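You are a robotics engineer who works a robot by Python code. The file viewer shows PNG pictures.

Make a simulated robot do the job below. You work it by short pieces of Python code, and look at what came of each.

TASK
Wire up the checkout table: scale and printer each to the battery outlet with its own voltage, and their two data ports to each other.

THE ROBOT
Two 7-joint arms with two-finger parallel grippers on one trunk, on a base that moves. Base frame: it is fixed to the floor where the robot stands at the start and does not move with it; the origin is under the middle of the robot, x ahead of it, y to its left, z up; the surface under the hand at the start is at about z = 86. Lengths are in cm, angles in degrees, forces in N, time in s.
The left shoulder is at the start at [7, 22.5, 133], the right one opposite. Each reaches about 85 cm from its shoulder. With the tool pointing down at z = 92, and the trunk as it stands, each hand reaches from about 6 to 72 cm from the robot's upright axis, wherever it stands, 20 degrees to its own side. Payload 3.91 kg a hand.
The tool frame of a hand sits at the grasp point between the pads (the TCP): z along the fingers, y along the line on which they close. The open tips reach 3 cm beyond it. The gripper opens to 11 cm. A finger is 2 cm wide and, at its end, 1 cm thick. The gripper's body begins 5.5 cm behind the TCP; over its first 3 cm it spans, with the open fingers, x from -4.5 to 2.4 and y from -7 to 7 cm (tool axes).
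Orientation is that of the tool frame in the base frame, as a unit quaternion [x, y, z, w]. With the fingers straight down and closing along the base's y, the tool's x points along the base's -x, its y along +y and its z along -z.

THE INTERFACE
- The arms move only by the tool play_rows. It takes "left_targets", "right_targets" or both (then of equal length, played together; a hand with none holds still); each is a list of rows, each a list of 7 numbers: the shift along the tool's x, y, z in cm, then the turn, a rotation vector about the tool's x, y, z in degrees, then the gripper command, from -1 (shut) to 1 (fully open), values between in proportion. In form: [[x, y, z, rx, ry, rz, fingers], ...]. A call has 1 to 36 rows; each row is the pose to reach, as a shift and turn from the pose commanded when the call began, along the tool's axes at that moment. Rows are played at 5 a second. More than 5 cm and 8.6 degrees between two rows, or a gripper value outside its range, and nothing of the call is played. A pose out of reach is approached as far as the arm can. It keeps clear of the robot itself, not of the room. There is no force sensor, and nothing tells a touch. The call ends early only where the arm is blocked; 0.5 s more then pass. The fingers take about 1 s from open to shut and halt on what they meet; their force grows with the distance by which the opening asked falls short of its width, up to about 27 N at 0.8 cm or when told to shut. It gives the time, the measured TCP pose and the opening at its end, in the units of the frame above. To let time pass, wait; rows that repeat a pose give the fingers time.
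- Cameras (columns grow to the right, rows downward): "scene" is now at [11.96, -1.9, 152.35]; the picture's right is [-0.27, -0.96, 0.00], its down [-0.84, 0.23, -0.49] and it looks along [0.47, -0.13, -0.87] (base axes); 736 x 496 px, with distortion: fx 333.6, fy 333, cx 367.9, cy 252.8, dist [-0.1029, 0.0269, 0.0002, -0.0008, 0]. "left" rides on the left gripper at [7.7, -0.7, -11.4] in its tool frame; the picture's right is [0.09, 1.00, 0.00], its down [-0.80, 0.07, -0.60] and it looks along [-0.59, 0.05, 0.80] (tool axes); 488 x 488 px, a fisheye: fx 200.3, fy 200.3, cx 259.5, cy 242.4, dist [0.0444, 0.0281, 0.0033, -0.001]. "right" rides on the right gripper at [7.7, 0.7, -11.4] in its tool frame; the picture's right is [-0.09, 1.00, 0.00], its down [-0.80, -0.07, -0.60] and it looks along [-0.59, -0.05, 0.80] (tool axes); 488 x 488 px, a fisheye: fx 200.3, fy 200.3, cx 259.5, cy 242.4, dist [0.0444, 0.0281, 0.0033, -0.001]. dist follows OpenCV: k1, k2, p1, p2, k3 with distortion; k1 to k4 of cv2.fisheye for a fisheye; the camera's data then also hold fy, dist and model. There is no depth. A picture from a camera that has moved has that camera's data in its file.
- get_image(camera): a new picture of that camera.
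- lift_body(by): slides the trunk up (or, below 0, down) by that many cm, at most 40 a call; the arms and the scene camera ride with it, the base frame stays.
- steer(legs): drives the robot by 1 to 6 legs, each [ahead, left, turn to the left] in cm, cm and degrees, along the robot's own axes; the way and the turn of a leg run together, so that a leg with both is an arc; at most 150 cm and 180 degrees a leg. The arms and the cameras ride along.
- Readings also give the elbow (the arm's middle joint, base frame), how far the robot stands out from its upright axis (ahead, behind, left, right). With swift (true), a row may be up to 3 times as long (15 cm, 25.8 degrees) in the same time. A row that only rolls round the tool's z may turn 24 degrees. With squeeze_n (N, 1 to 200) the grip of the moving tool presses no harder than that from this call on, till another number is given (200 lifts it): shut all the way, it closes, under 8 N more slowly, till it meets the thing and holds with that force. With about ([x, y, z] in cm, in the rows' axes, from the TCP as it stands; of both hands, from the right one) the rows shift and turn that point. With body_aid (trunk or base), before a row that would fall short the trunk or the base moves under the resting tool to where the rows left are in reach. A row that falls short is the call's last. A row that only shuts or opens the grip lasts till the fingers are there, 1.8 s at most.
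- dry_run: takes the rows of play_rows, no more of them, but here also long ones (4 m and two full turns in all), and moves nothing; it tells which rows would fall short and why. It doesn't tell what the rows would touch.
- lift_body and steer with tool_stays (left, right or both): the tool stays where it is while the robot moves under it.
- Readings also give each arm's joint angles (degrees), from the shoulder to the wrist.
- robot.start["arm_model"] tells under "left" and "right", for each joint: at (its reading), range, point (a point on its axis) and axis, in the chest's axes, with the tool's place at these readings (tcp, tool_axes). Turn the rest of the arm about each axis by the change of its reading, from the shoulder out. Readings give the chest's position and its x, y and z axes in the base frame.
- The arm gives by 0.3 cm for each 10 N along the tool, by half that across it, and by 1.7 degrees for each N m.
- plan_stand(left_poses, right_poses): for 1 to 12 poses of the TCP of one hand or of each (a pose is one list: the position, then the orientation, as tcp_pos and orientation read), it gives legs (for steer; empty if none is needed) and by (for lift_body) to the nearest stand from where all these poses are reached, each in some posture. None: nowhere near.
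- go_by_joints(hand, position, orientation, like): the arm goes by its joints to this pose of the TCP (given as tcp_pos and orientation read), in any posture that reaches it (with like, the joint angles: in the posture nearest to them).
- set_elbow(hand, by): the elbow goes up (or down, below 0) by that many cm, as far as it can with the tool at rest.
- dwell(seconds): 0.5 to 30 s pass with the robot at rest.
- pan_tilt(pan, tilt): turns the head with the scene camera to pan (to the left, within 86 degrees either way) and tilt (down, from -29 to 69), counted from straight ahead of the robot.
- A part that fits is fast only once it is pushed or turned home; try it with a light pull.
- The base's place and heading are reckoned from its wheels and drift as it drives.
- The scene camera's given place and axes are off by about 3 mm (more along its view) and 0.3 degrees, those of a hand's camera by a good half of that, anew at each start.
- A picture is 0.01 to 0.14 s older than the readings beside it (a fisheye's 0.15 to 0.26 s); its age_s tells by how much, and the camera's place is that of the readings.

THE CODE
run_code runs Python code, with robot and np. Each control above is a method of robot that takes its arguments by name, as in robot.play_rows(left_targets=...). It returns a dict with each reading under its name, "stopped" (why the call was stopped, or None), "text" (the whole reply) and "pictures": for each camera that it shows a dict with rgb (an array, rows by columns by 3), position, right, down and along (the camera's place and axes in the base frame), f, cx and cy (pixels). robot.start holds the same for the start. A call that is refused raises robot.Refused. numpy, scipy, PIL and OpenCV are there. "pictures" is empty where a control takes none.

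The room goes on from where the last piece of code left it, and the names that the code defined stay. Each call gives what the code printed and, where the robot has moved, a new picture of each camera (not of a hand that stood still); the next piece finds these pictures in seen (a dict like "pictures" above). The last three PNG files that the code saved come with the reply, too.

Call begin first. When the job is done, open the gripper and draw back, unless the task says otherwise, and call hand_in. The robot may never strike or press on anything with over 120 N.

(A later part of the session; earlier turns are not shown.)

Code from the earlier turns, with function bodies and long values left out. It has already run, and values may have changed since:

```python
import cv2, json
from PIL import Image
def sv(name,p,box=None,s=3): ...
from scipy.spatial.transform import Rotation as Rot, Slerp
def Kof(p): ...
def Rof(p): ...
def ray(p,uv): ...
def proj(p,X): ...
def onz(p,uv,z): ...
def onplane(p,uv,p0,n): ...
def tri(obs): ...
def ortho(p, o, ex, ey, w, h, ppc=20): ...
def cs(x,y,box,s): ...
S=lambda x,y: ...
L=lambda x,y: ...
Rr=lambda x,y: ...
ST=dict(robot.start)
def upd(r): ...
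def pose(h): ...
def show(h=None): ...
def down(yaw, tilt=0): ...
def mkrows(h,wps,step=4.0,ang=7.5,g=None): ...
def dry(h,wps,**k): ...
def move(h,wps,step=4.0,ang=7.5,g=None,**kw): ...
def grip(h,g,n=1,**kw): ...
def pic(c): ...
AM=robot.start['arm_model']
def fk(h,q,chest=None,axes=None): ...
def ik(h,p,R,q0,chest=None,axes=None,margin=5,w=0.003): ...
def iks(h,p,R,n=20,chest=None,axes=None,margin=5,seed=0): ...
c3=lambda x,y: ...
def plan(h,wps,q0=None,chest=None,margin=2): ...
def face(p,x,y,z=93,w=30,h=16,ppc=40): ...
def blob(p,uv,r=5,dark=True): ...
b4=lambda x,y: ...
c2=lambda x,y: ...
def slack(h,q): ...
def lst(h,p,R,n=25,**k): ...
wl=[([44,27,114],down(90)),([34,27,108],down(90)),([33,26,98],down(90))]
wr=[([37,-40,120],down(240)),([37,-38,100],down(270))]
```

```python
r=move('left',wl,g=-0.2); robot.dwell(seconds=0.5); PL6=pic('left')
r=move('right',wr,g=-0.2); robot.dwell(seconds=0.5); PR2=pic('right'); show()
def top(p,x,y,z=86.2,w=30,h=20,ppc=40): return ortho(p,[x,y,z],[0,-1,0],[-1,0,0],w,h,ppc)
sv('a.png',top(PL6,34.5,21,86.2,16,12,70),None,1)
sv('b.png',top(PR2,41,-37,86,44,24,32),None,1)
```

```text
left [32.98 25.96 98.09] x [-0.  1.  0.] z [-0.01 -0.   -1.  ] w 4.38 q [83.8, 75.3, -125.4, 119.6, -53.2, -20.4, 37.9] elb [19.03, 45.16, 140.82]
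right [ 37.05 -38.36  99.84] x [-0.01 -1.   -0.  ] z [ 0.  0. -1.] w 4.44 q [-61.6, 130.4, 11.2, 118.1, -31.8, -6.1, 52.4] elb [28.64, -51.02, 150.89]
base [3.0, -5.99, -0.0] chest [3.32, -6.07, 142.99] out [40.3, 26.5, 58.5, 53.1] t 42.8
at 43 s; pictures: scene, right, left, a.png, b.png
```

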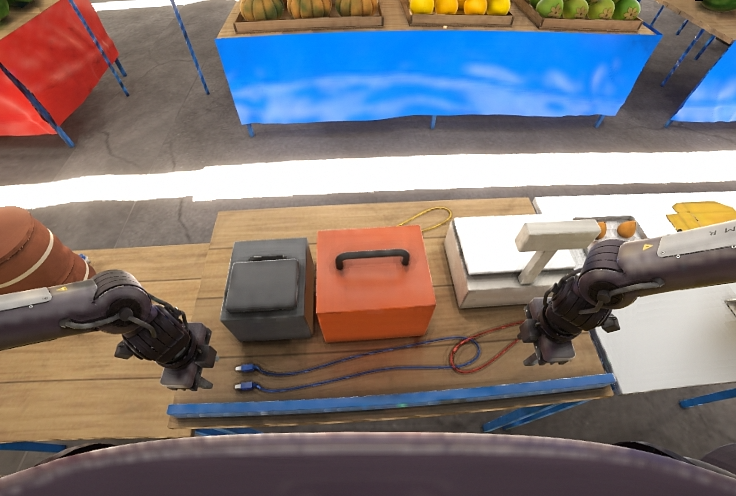

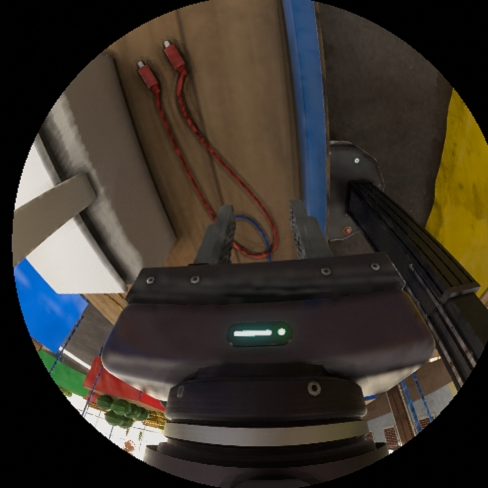

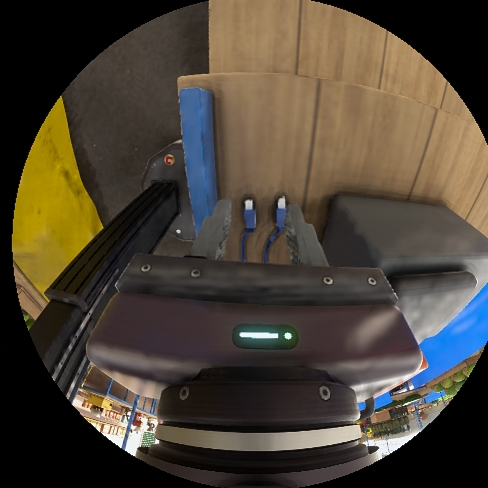

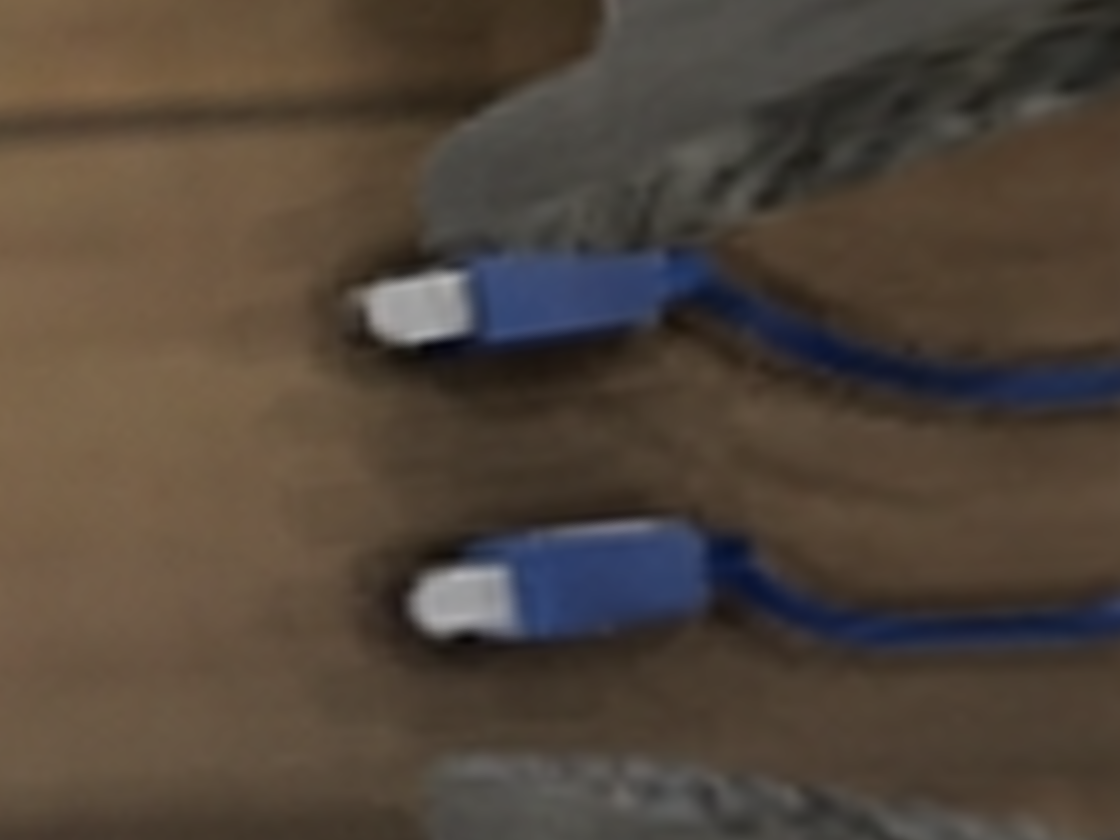

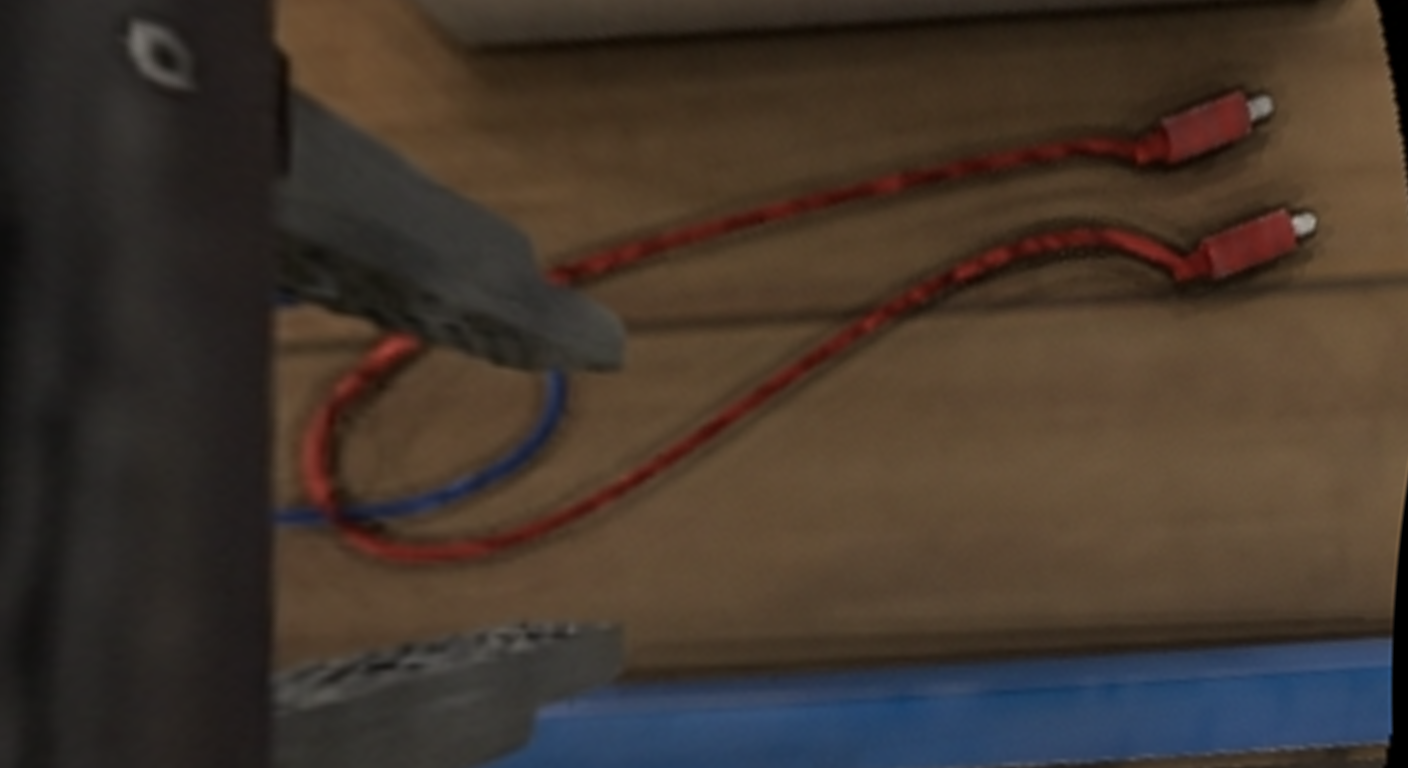

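```python
def topxy(px,py,x,y,w,h,ppc): return np.array([x-(py-h*ppc/2)/ppc, y-(px-w*ppc/2)/ppc])
print(topxy(1248,243,41,-37,44,24,32),topxy(1205,127,41,-37,44,24,32))
Rg=down(289.5)*Rot.from_euler('x',10,degrees=True); print(Rg.as_matrix())
if Rg.as_matrix()[0,2]<0: Rg=down(289.5)*Rot.from_euler('x',-10,degrees=True)
print(Rg.as_matrix())
tip=np.array([45.4,-54.0,86.0]); zt=Rg.as_matrix()[:,2]
w=[(tip-zt*9,Rg)]
plan('right',w); dry('right',w)
r=move('right',w,g=-0.45); robot.dwell(seconds=0.5); PR3=pic('right'); show('right')
def mark(p,X,box,s,name,col=(0,255,0)):
    im=cv2.resize(p['rgb'][box[1]:box[3],box[0]:box[2]],None,fx=s,fy=s,interpolation=cv2.INTER_CUBIC).copy()
    for uv in np.atleast_2d(proj(p,X)):
        cv2.circle(im,(int(round((uv[0]-box[0]+.5)*s-.5)),int(round((uv[1]-box[1]+.5)*s-.5))),3,col,-1)
    if name: Image.fromarray(im).save(name)
    return im
def fingers(h):
    p,R=pose(h); w=ST[h+'_grip_width']/2
    return np.array([p+R.apply([x,s*(w+t),3]) for x in(-1,1) for s in(-1,1) for t in (0,1)])
mark(PR3,fingers('right'),(170,120,350,270),7,'a.png')
sv('b.png',top(PR3,47,-54,86.2,16,14,60),None,1)
```

```text
[ 45.41 -54.  ] [ 49.03 -52.66]
[[ 0.33 -0.93  0.16]
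 [-0.94 -0.33  0.06]
 [-0.   -0.17 -0.98]]
[[ 0.33 -0.93  0.16]
 [-0.94 -0.33  0.06]
 [-0.   -0.17 -0.98]]
[ 43.93 -54.52  94.86] [-64. 121.  -1.  92. -11.   9.  12.] 2.12 elb [ 24.9  -53.98 148.13] j5 [ 37.69 -54.96 122.6 ] j6 [ 39.62 -55.54 115.38]
right hand would fall short: row 5 (row 5: joint 1 at its end (1 is at the shoulder); short by 3.2 cm and 4.0 degrees; another posture of the arm reaches the last pose; with body_aid the robot looks for a place from which the rows are in reach)
right [ 43.04 -51.99  95.88] x [ 0.29 -0.96 -0.  ] z [ 0.14  0.05 -0.99] w 3.03 q [-66.3, 125.7, 0.2, 94.6, -11.3, 6.6, 19.5] elb [27.15, -53.03, 148.1]
base [3.0, -5.99, -0.0] chest [3.33, -6.0, 143.12] out [45.1, 26.5, 58.4, 56.8] t 45.3
at 46 s; pictures: scene, right, a.png, b.png
```

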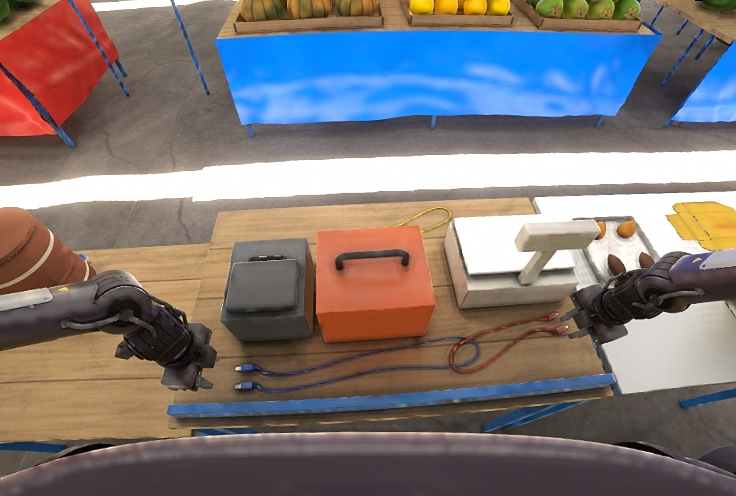

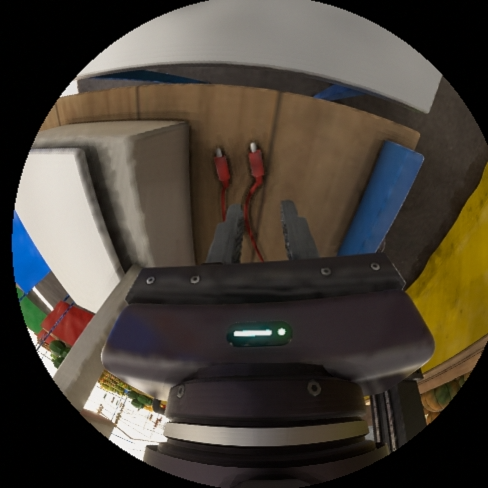

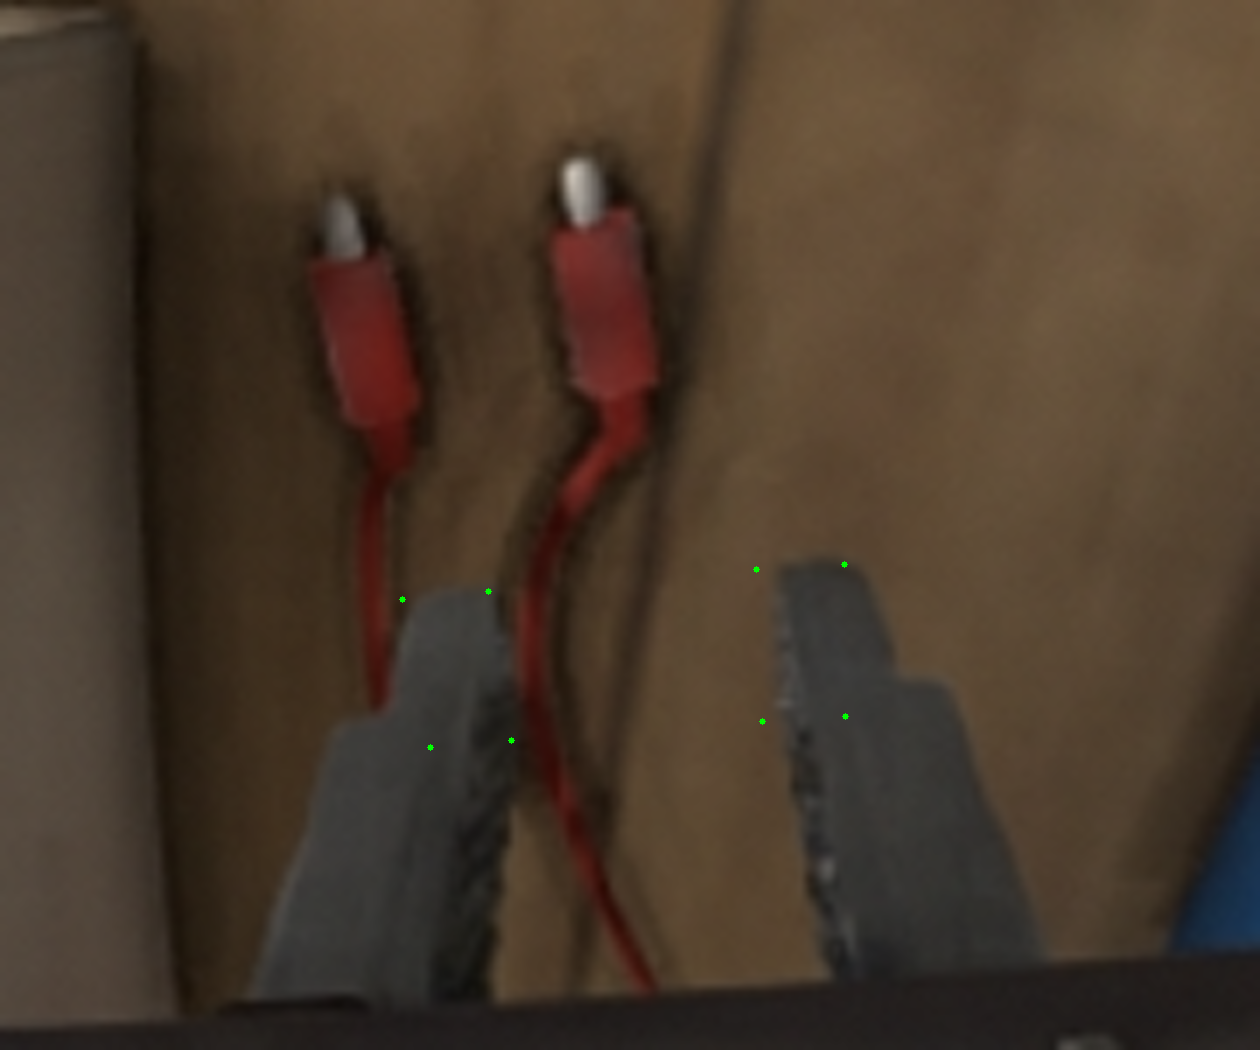

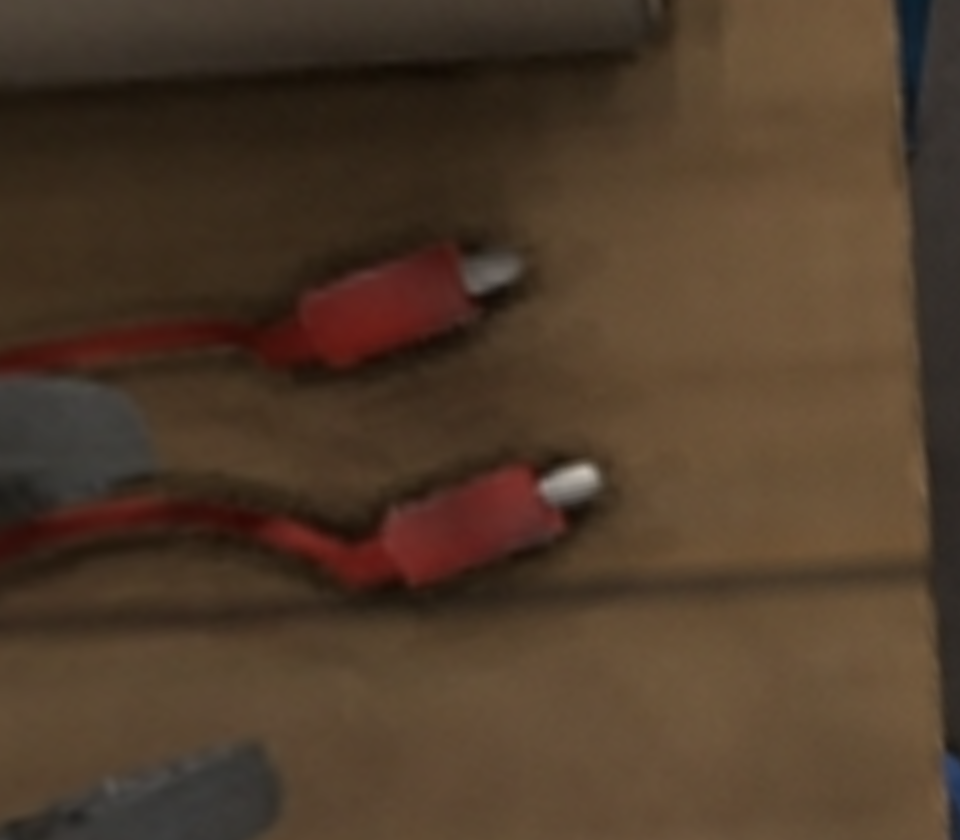

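```python
def mv(h,wps,step=4.0,ang=7.5,g=None,**kw):
    t=robot.dry_run(**{h+'_targets':mkrows(h,wps,step,ang,g)})['text']
    if 'every row is in reach' not in t: raise Exception(t)
    return move(h,wps,step,ang,g,**kw)
Rg=down(291)*Rot.from_euler('x',10,degrees=True); zt=Rg.as_matrix()[:,2]; tip=np.array([45.4,-53.9,86.0])
lst('right',tip-3*zt,Rg)
r=upd(robot.set_elbow(hand='right',by=-12)); show('right')
dry('right',[(tip-zt*8,Rg),(tip-zt*3,Rg)]);
```

```text
right [ 44.91 -54.09  88.95]
   [ 39.  68. -77.  71. -41.  -2. -22.] 43 [ 18.57 -55.38 133.2 ]
   [ 36.  68. -73.  71. -42.  -2. -23.] 42 [ 18.28 -55.34 132.83]
   [ 20.  64. -47.  69. -49.  -9. -32.] 35 [ 16.24 -54.6  129.91]
   [ 16.  62. -40.  69. -51. -12. -35.] 33 [ 15.69 -54.24 128.98]
   [ 16.  62. -39.  69. -52. -12. -36.] 32 [ 15.6  -54.19 128.85]
   [   6.   14.   42.   68.  -52.  -70. -102.] 32 [ 14.47 -36.95 114.7 ]
   [ 11.  59. -30.  68. -54. -16. -40.] 30 [ 14.87 -53.53 127.47]
right [ 43.05 -51.98  95.9 ] x [ 0.29 -0.96 -0.  ] z [ 0.14  0.05 -0.99] w 3.03 q [-66.3, 125.7, 0.2, 94.6, -11.3, 6.6, 19.5] elb [27.15, -53.03, 148.1]
base [3.0, -5.99, -0.0] chest [3.32, -6.0, 143.12] out [45.1, 26.5, 58.4, 56.8] t 46.3
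right hand would fall short: row 1, 2, 3 (row 1: joint 1 at its end (1 is at the shoulder); short by 3.2 cm and 4.0 degrees; another posture of the arm reaches the last pose; with body_aid the robot looks for a place from which the rows are in reach)
at 46 s; pictures: scene
```

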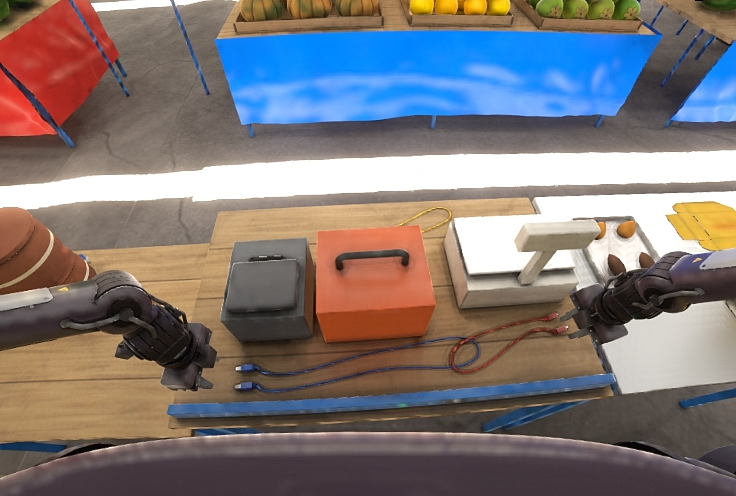

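```python
r=mv('right',[([38,-48,104],None),([34,-52,116],down(285))]); show('right')
def preview(h,q1,n=8):
    q0=np.array(ST[h+'_joint angles'])
    for s in np.linspace(0,1,n):
        t,T,pts=fk(h,q0+(q1-q0)*s); print(round(s,2),t,T[:,2],'elb',pts[3])
q1,e=ik('right',np.array([36,-54,110.]),down(285),np.array([60,85,-100,110,-45,0,0.])); print(q1,e); preview('right',q1)
```

```text
right [ 34.   -52.06 115.95] x [ 0.26 -0.97 -0.  ] z [ 0.  0. -1.] w 3.03 q [-3.8, 135.0, -33.9, 124.3, -35.2, 19.3, 16.7] elb [12.99, -50.37, 163.41]
base [3.0, -5.99, -0.0] chest [3.41, -6.03, 143.01] out [37.9, 26.5, 58.4, 56.3] t 48.3
[ 69.94  96.66 -84.75 108.78 -75.4   -2.46  -2.91] 0.0009597938563162516
0.0 [ 33.63 -51.92 116.05] [ 0.01  0.   -1.  ] elb [ 13.05 -50.37 163.33]
0.14 [ 33.09 -54.89 116.16] [ 0.06 -0.02 -1.  ] elb [  9.42 -52.36 161.19]
0.29 [ 32.42 -56.65 115.38] [ 0.08 -0.02 -1.  ] elb [  6.7  -54.09 158.31]
0.43 [ 32.05 -57.29 114.01] [ 0.09 -0.01 -1.  ] elb [  5.05 -55.54 154.99]
0.57 [ 32.22 -57.01 112.43] [ 0.08  0.01 -1.  ] elb [  4.5  -56.7  151.57]
0.71 [ 32.98 -56.12 111.04] [ 0.06  0.02 -1.  ] elb [  5.04 -57.57 148.36]
0.86 [ 34.28 -55.   110.15] [ 0.03  0.02 -1.  ] elb [  6.52 -58.14 145.68]
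1.0 [ 36. -54. 110.] [ 0. -0. -1.] elb [  8.74 -58.43 143.75]
at 48 s; pictures: scene, right
```

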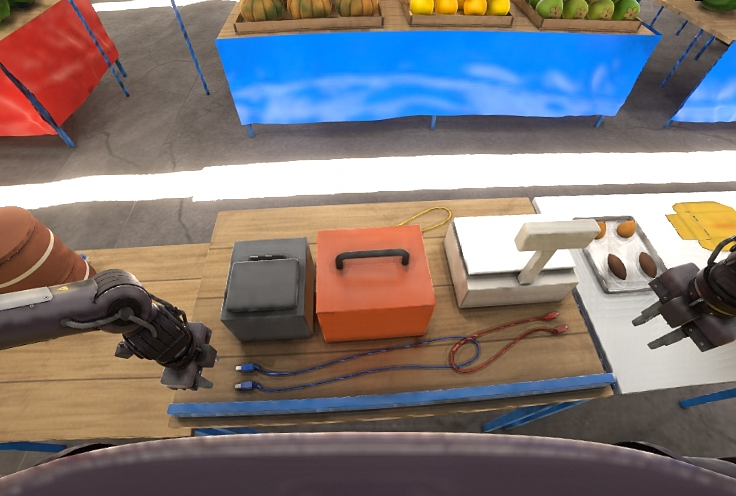

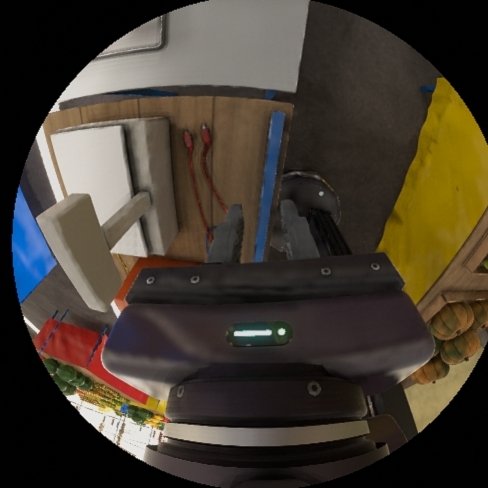

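```python
def gbj(h,p,R,like):
    return upd(robot.go_by_joints(hand=h,position=[float(v) for v in p],orientation=[float(v) for v in R.as_quat()],like=[float(v) for v in like]))
gbj('right',[36,-54,110],down(285),q1); show('right')
r=mv('right',[(tip-zt*12,Rg),(tip-zt*6,Rg)],step=3); robot.dwell(seconds=0.5); PR4=pic('right'); show('right')
mark(PR4,np.vstack([fingers('right'),tip+[0,0,0.2]]),(170,120,350,270),7,'a.png');
```

```text
right [ 36.13 -54.05 110.04] x [ 0.26 -0.97  0.  ] z [ 0. -0. -1.] w 3.03 q [62.5, 97.7, -77.8, 110.0, -74.4, -2.0, -2.4] elb [8.67, -58.65, 144.2]
base [3.01, -5.99, -0.0] chest [3.3, -6.13, 142.85] out [38.9, 26.5, 58.4, 58.4] t 51.2
right [ 44.18 -54.07  91.76] x [ 0.36 -0.93 -0.  ] z [ 0.16  0.06 -0.98] w 3.03 q [47.7, 73.4, -88.0, 78.8, -40.3, -1.0, -17.5] elb [18.12, -56.46, 136.37]
base [3.01, -5.99, -0.0] chest [3.35, -6.15, 143.48] out [46.3, 26.5, 58.3, 59.1] t 53.1
at 54 s; pictures: scene, right, a.png
```

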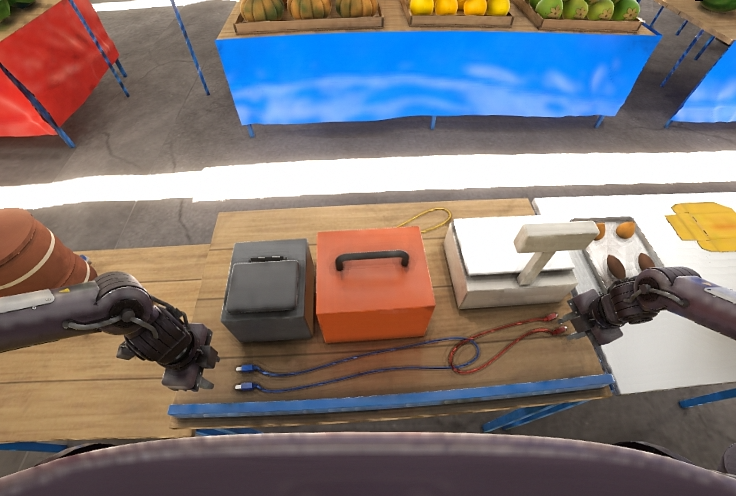

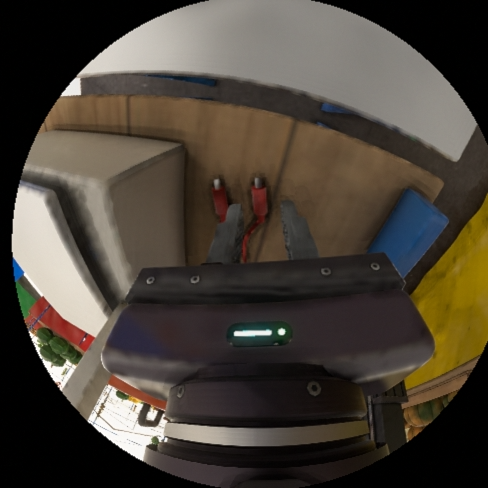

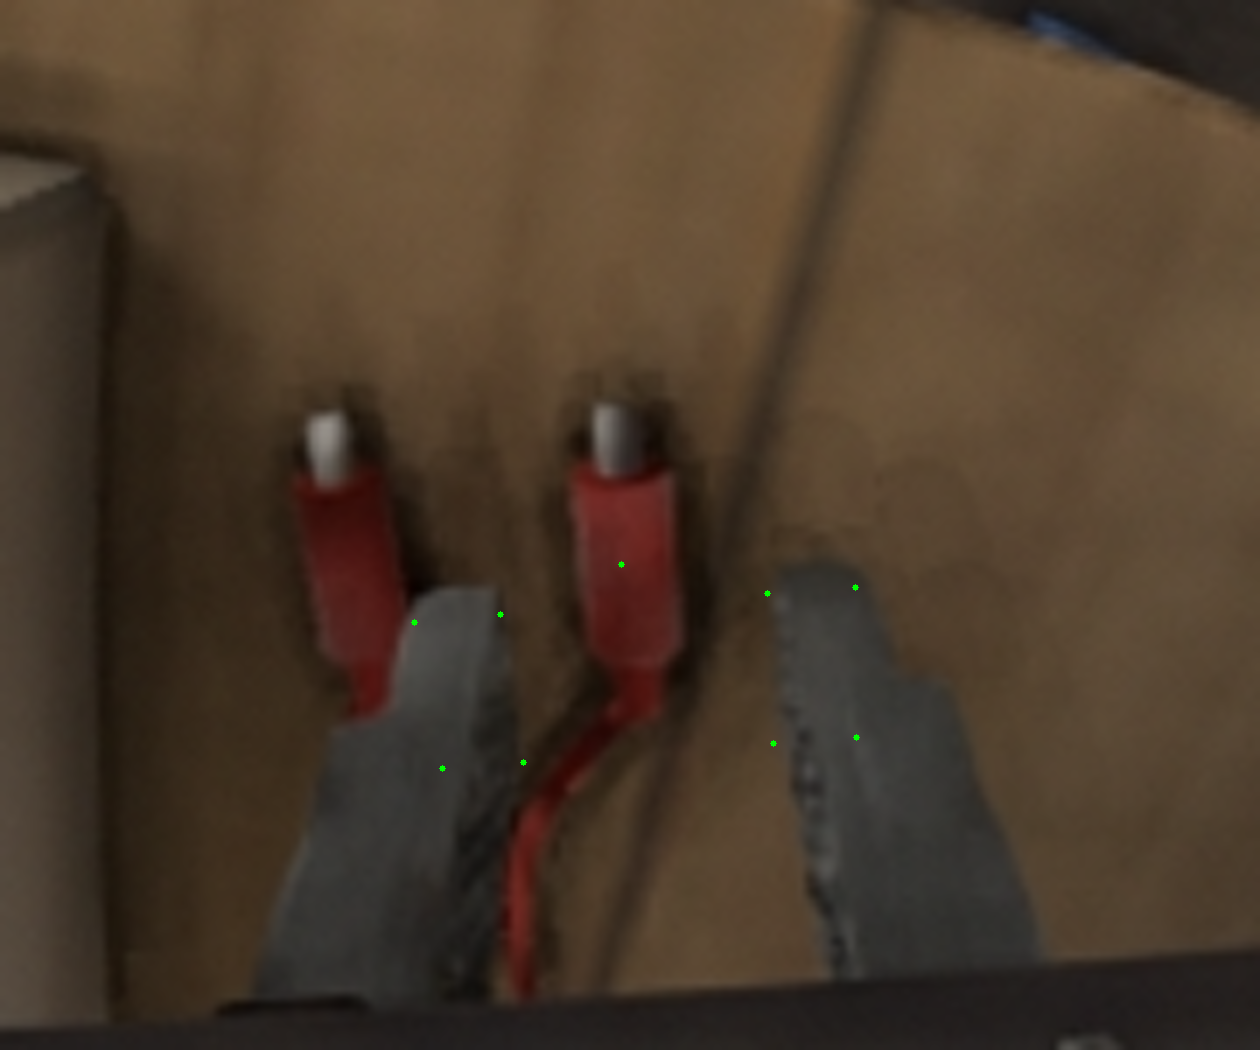

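```python
def pic(c):
    r=robot.get_image(camera=c); upd(r); return r['pictures'][c]
def settle(s=0.5): return upd(robot.dwell(seconds=s))
settle(); show('right')
r=mv('right',[(tip-zt*3+[0,0,0.05],Rg)],step=1); settle(); show('right')
grip('right',-1,2); settle(); show('right')
PR5=pic('right'); mark(PR5,fingers('right'),(170,120,350,270),7,'a.png');
```

```text
right [ 44.21 -54.09  91.8 ] x [ 0.36 -0.93 -0.  ] z [ 0.16  0.06 -0.98] w 3.03 q [47.8, 73.4, -87.9, 78.9, -40.3, -1.0, -17.5] elb [18.12, -56.46, 136.37]
base [3.0, -5.99, -0.0] chest [3.35, -6.15, 143.48] out [46.3, 26.5, 58.3, 59.1] t 54.1
right [ 44.98 -54.24  89.38] x [ 0.36 -0.93  0.  ] z [ 0.15  0.06 -0.99] w 3.05 q [46.4, 68.7, -88.4, 72.4, -38.9, 0.1, -18.7] elb [19.49, -55.46, 134.39]
base [3.0, -5.99, -0.0] chest [3.31, -6.03, 143.49] out [47.0, 26.5, 58.5, 59.1] t 55.5
right [ 44.86 -54.2   89.2 ] x [ 0.36 -0.93 -0.01] z [ 0.16  0.07 -0.98] w 1.1 q [46.1, 68.8, -88.4, 72.3, -38.4, 0.6, -18.7] elb [19.49, -55.46, 134.39]
base [3.01, -5.99, -0.0] chest [3.32, -6.04, 143.55] out [46.8, 26.5, 58.4, 59.2] t 57.2
at 57 s; pictures: scene, right, a.png
```

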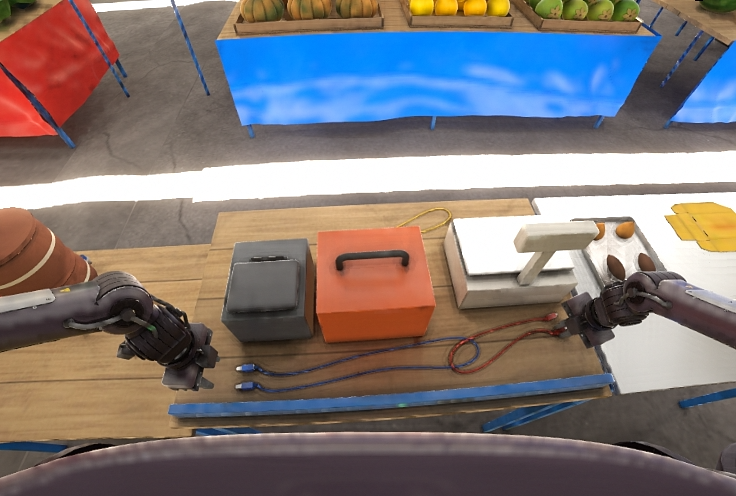

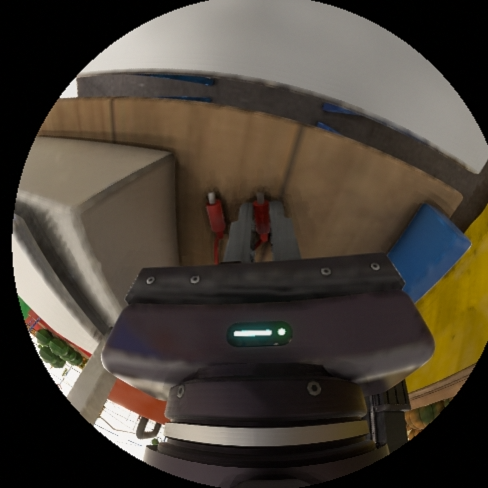

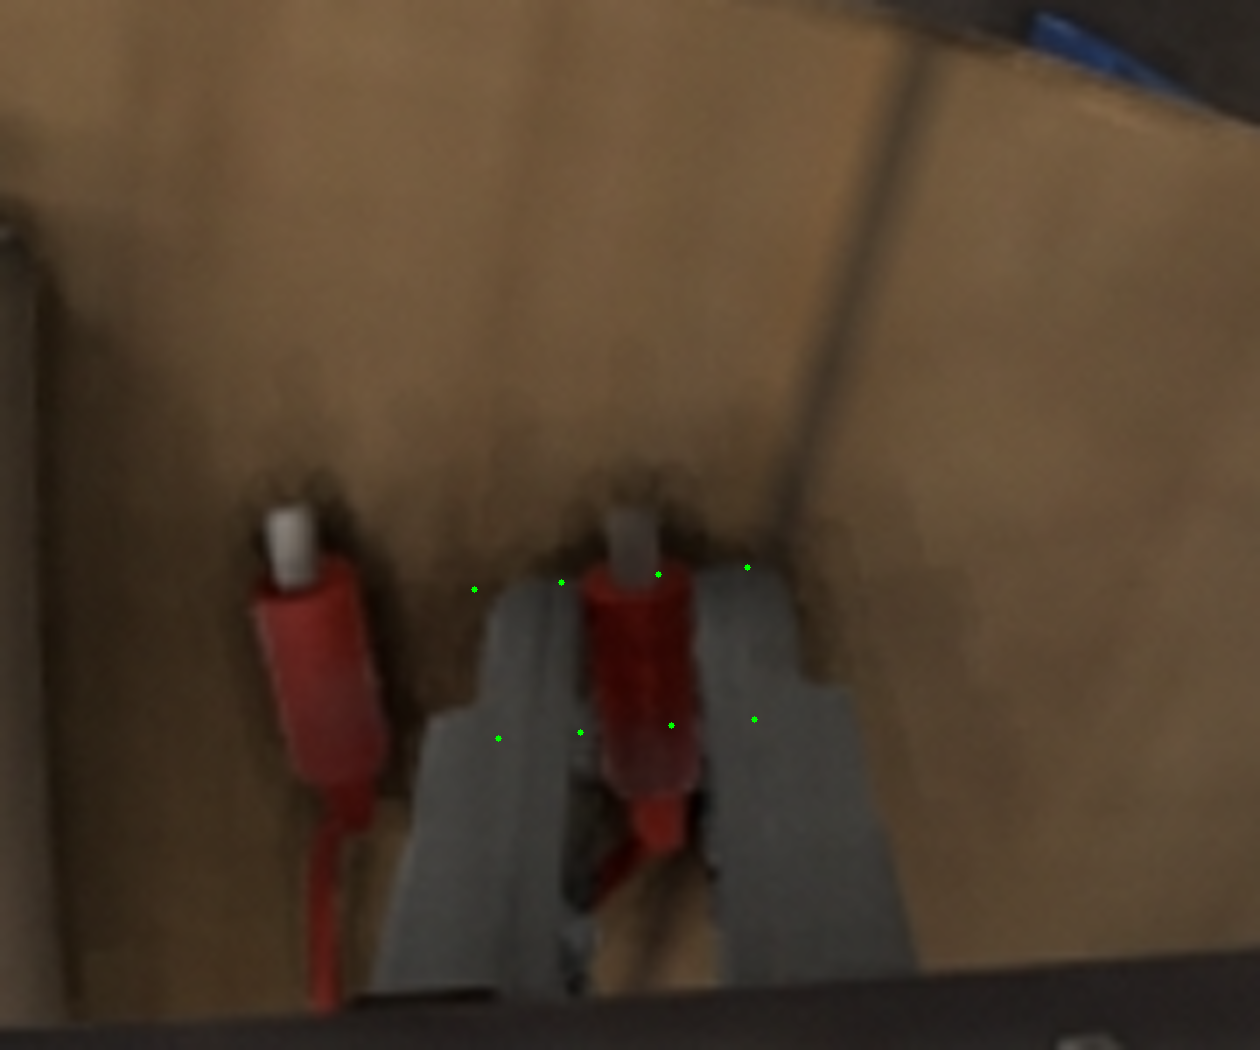

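```python
def camrel(h,p):
    t,R=pose(h); return R.inv().apply(p['position']-t), R.inv().apply(p['right']),R.inv().apply(p['along'])
with np.printoptions(precision=4): print(camrel('right',PR5))
r=mv('right',[(tip-zt*9,Rg),([41,-48,105],down(280))],step=2.5); settle(); show('right')
p=pic('right')
with np.printoptions(precision=4): print(camrel('right',p))
w=[([41,-36,120],down(240,-10)),([43,-28,138],down(200,-40)),([46,-25,158],down(180,-70)),([48,-24,172],down(180,-85))]
plan('right',w); dry('right',w);
```

```text
(array([  7.6865,   0.7607, -11.465 ]), array([-0.0871,  0.9962, -0.0034]), array([-0.5923, -0.049 ,  0.8043]))
right [ 41.23 -47.78 104.76] x [ 0.18 -0.98  0.  ] z [ 0. -0. -1.] w 1.1 q [57.2, 81.8, -77.4, 104.3, -71.5, -9.3, 10.4] elb [15.32, -57.9, 140.46]
base [3.0, -5.99, -0.0] chest [3.38, -6.13, 143.48] out [43.9, 26.5, 58.4, 58.3] t 59.9
(array([  7.8   ,   0.8008, -11.3582]), array([-0.0875,  0.9962, -0.0005]), array([-0.5929, -0.0517,  0.8035]))
[ 41 -36 120] [ 108.   81. -104.  126.  -82.    7.   75.] 0.01 elb [ 16.3  -57.85 145.06] j5 [ 38.03 -39.32 146.07] j6 [ 39.34 -38.86 138.7 ]
[ 43 -28 138] [120.  80. -79. 142. -82.   8. 137.] 0.58 elb [ 16.03 -57.68 147.47] j5 [ 26.89 -33.47 158.08] j6 [ 32.12 -32.3  152.85]
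[ 46 -25 158] [ 167.   56. -103.  134.  -82.   -3.  167.] 0.0 elb [ 14.72 -52.24 161.35] j5 [ 21.23 -25.08 167.37] j6 [ 28.15 -25.01 164.5 ]
[ 48 -24 172] [ 168.   49. -100.  116.  -78.  -11.  156.] 0.0 elb [ 14.76 -49.79 164.2 ] j5 [ 21.85 -24.56 175.58] j6 [ 29.07 -24.   173.65]
every row is in reach
at 60 s; pictures: scene, right
```

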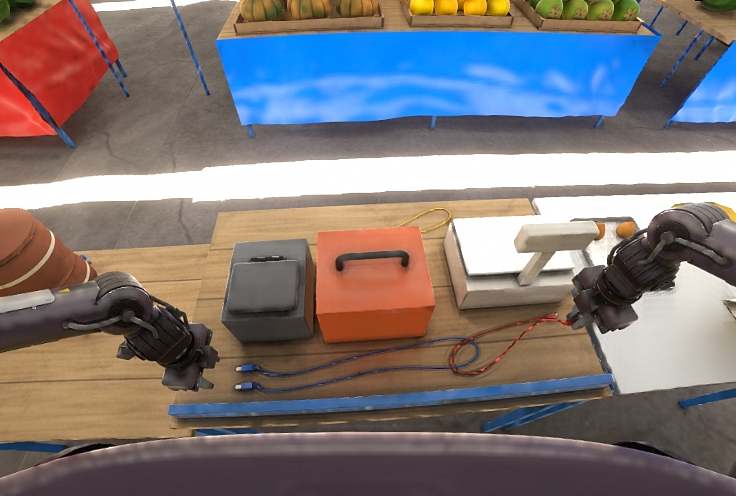

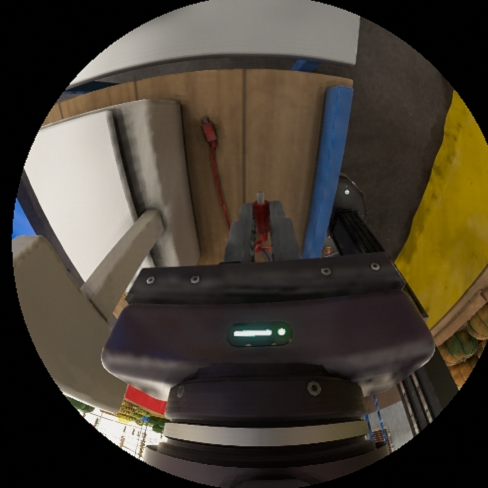

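```python
upd(robot.pan_tilt(pan=-15,tilt=-29)); sv('a.png',pic('scene'),None,2); upd(robot.pan_tilt(pan=-15,tilt=50))
def fw(a,R): return Rot.from_euler('y',-a,degrees=True)*R
w=[([42,-36,120],fw(10,down(270))),([44,-28,138],fw(40,down(260))),([47,-25,158],fw(70,down(250))),([50,-24,170],fw(80,down(250)))]
plan('right',w); dry('right',w);
```

```text
[ 42 -36 120] [ 117.   76. -113.  129.  -82.   -2.   52.] 0.01 elb [ 18.29 -57.22 146.79] j5 [ 37.54 -36.12 146.11] j6 [ 38.7  -36.01 138.7 ]
[ 44 -28 138] [ 149.   65. -111.  142.  -82.    3.   86.] 0.61 elb [ 18.05 -54.77 155.74] j5 [ 27.34 -27.88 158.39] j6 [ 32.42 -27.99 152.88]
[ 47 -25 158] [ 164.   56. -102.  132.  -82.   -5.   96.] 0.0 elb [ 15.61 -52.17 161.2 ] j5 [ 22.32 -25.14 167.59] j6 [ 29.14 -25.   164.49]
[ 50 -24 170] [ 166.   48. -102.  114.  -78.   -9.   86.] 0.0 elb [ 15.73 -49.36 164.41] j5 [ 24.17 -24.47 175.59] j6 [ 31.29 -24.   173.29]
every row is in reach
at 64 s; pictures: scene, a.png
```

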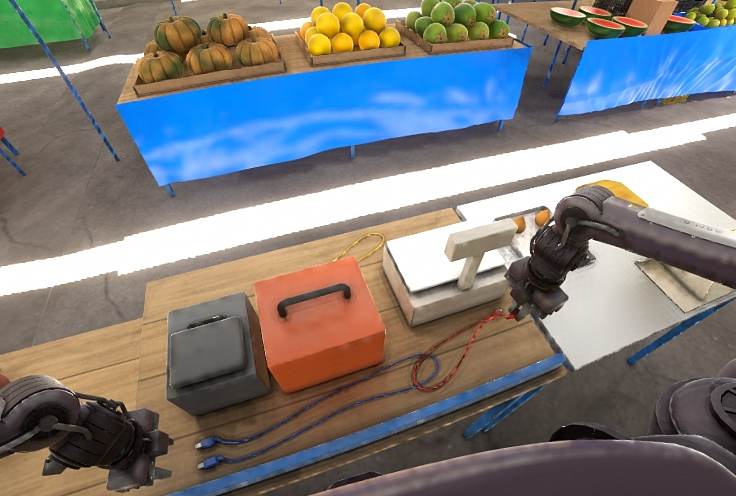

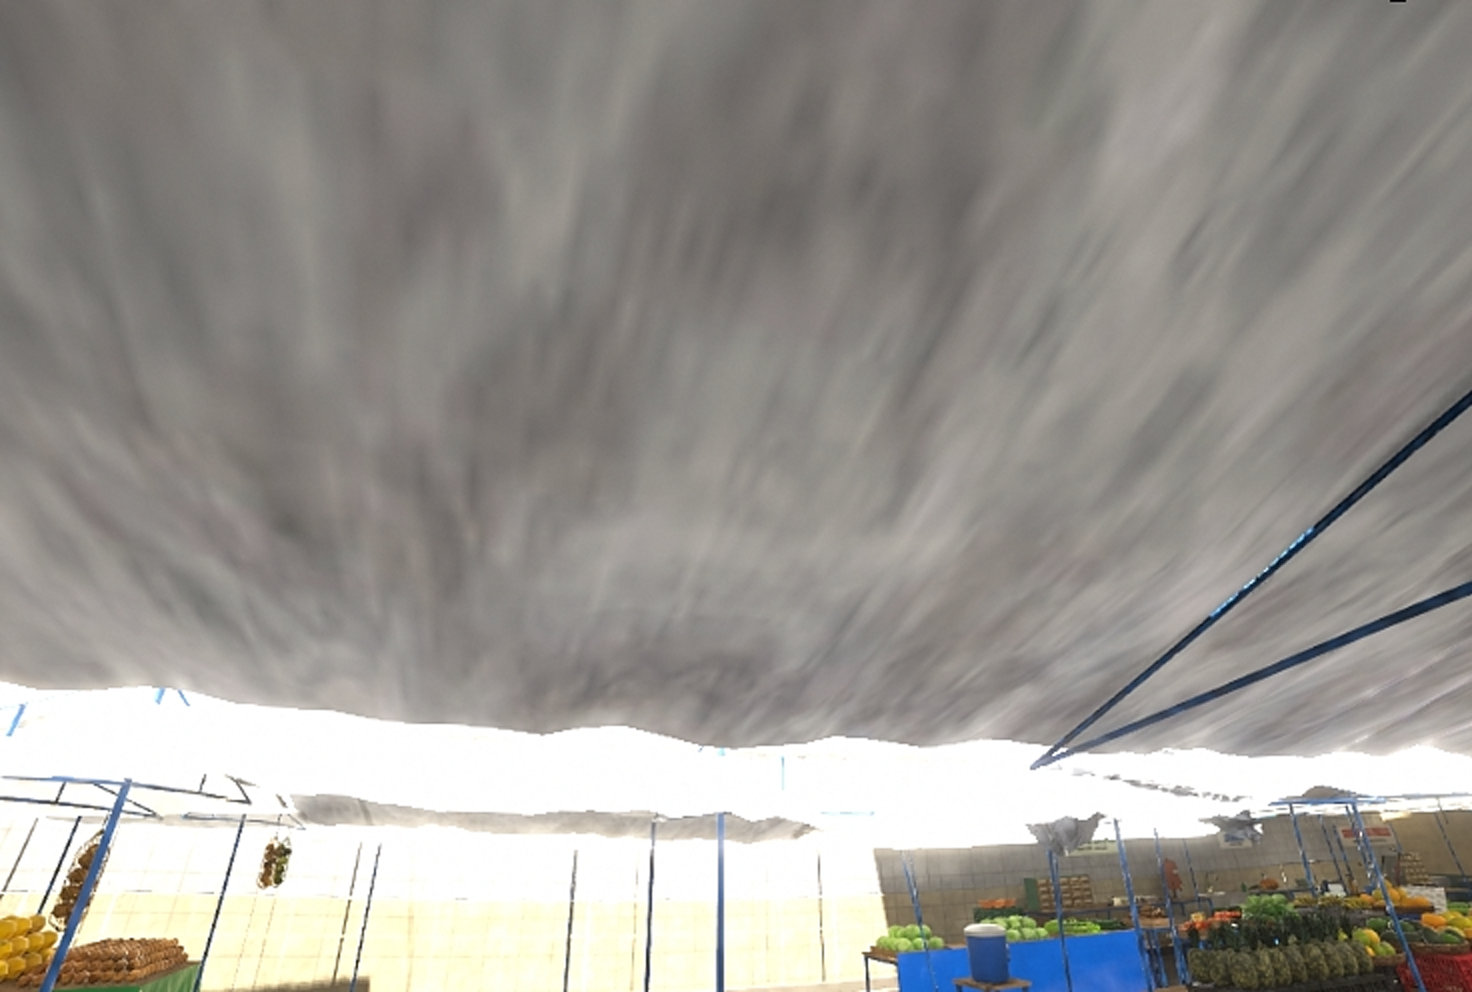

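```python
r=mv('right',w[:2],step=2.5); show('right')
sv('a.png',pic('scene'),(200,150,650,450),3)
```

```text
right [ 44.22 -28.15 138.21] x [-0.13 -0.98 -0.11] z [ 0.64  0.   -0.77] w 1.1 q [149.7, 65.9, -109.0, 143.9, -83.0, 3.8, 87.2] elb [17.75, -55.13, 155.41]
base [3.0, -5.99, -0.0] chest [3.33, -6.15, 143.54] out [44.4, 26.5, 58.4, 55.7] t 67.7
at 68 s; pictures: scene, right, a.png
```

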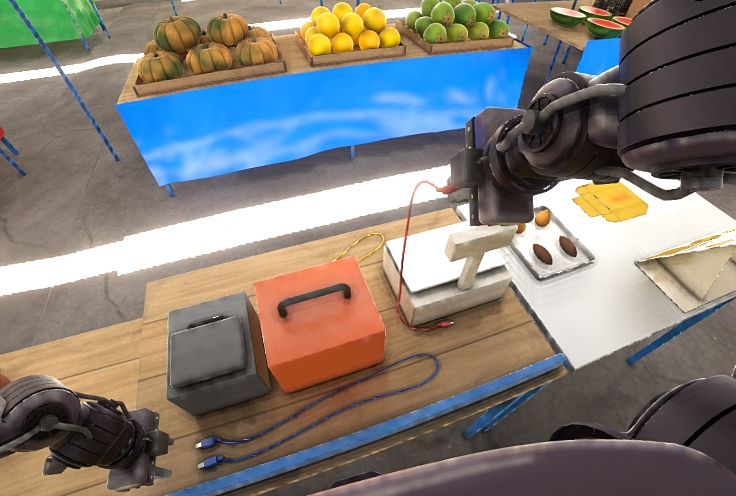

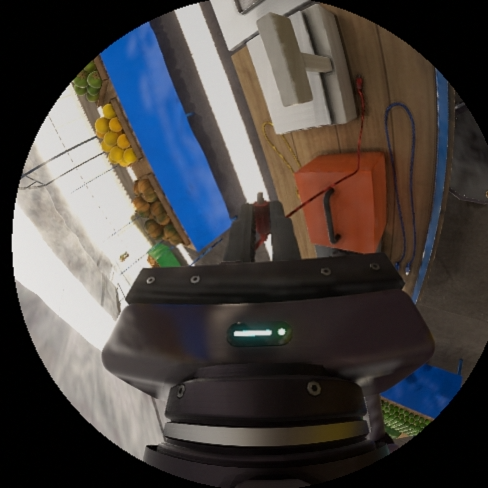

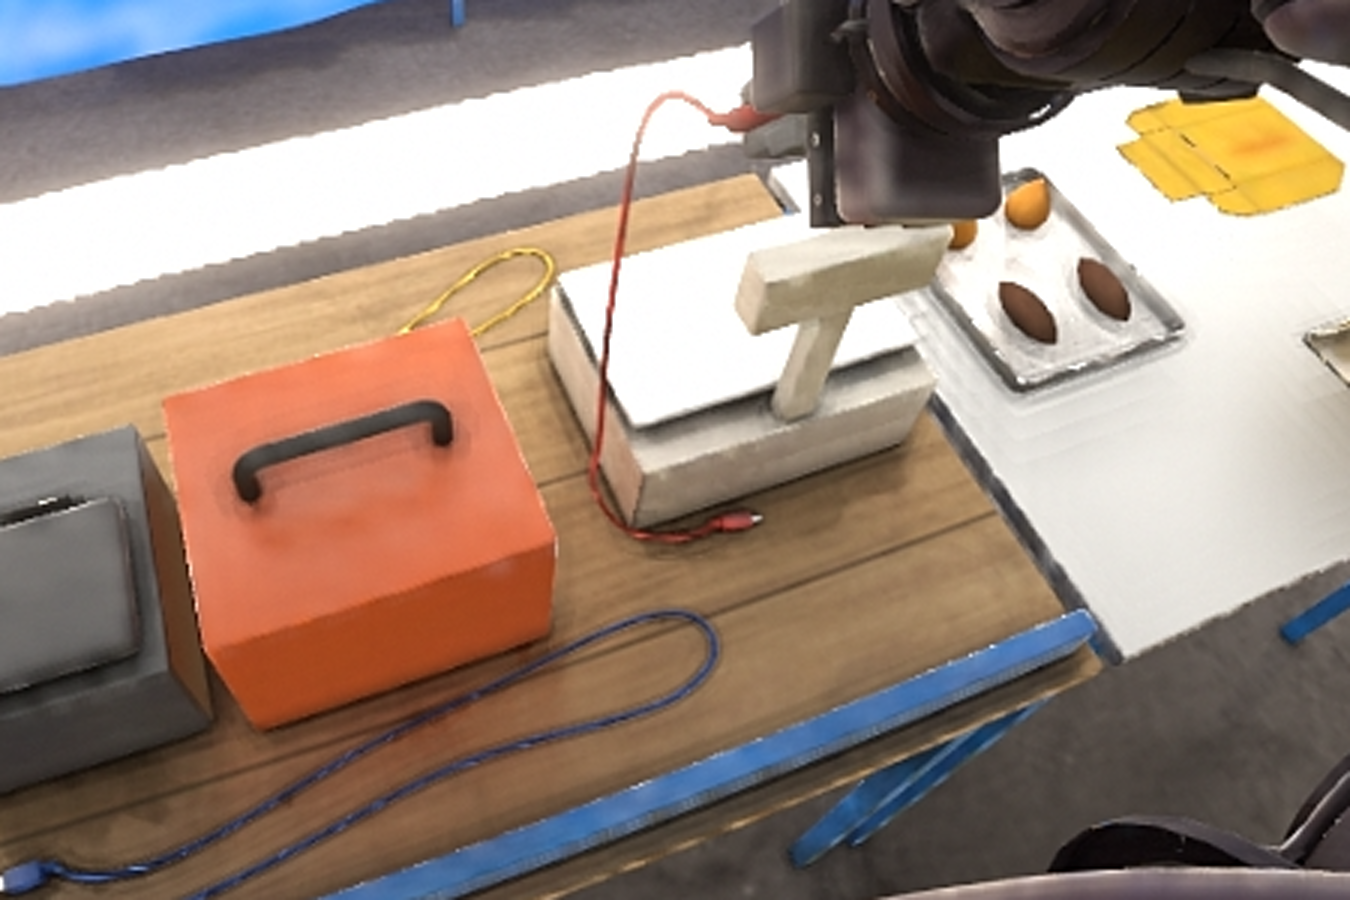

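```python
w=[([46,-28,156],fw(70,down(250))),([50,-27,172],fw(85,down(230)))]
r=mv('right',w,step=2.0); settle(2); show('right')
PS=pic('scene'); PR6=pic('right'); sv('a.png',PS,(200,50,650,450),3)
```

```text
right [ 49.91 -26.91 171.83] x [-0.05 -0.77 -0.64] z [ 1.    0.   -0.08] w 1.1 q [164.6, 54.3, -98.7, 115.3, -76.9, -13.2, 99.9] elb [15.37, -51.77, 162.17]
base [3.0, -5.99, -0.0] chest [3.44, -5.97, 143.48] out [50.0, 26.5, 58.4, 52.5] t 74.1
at 74 s; pictures: scene, right, a.png
```

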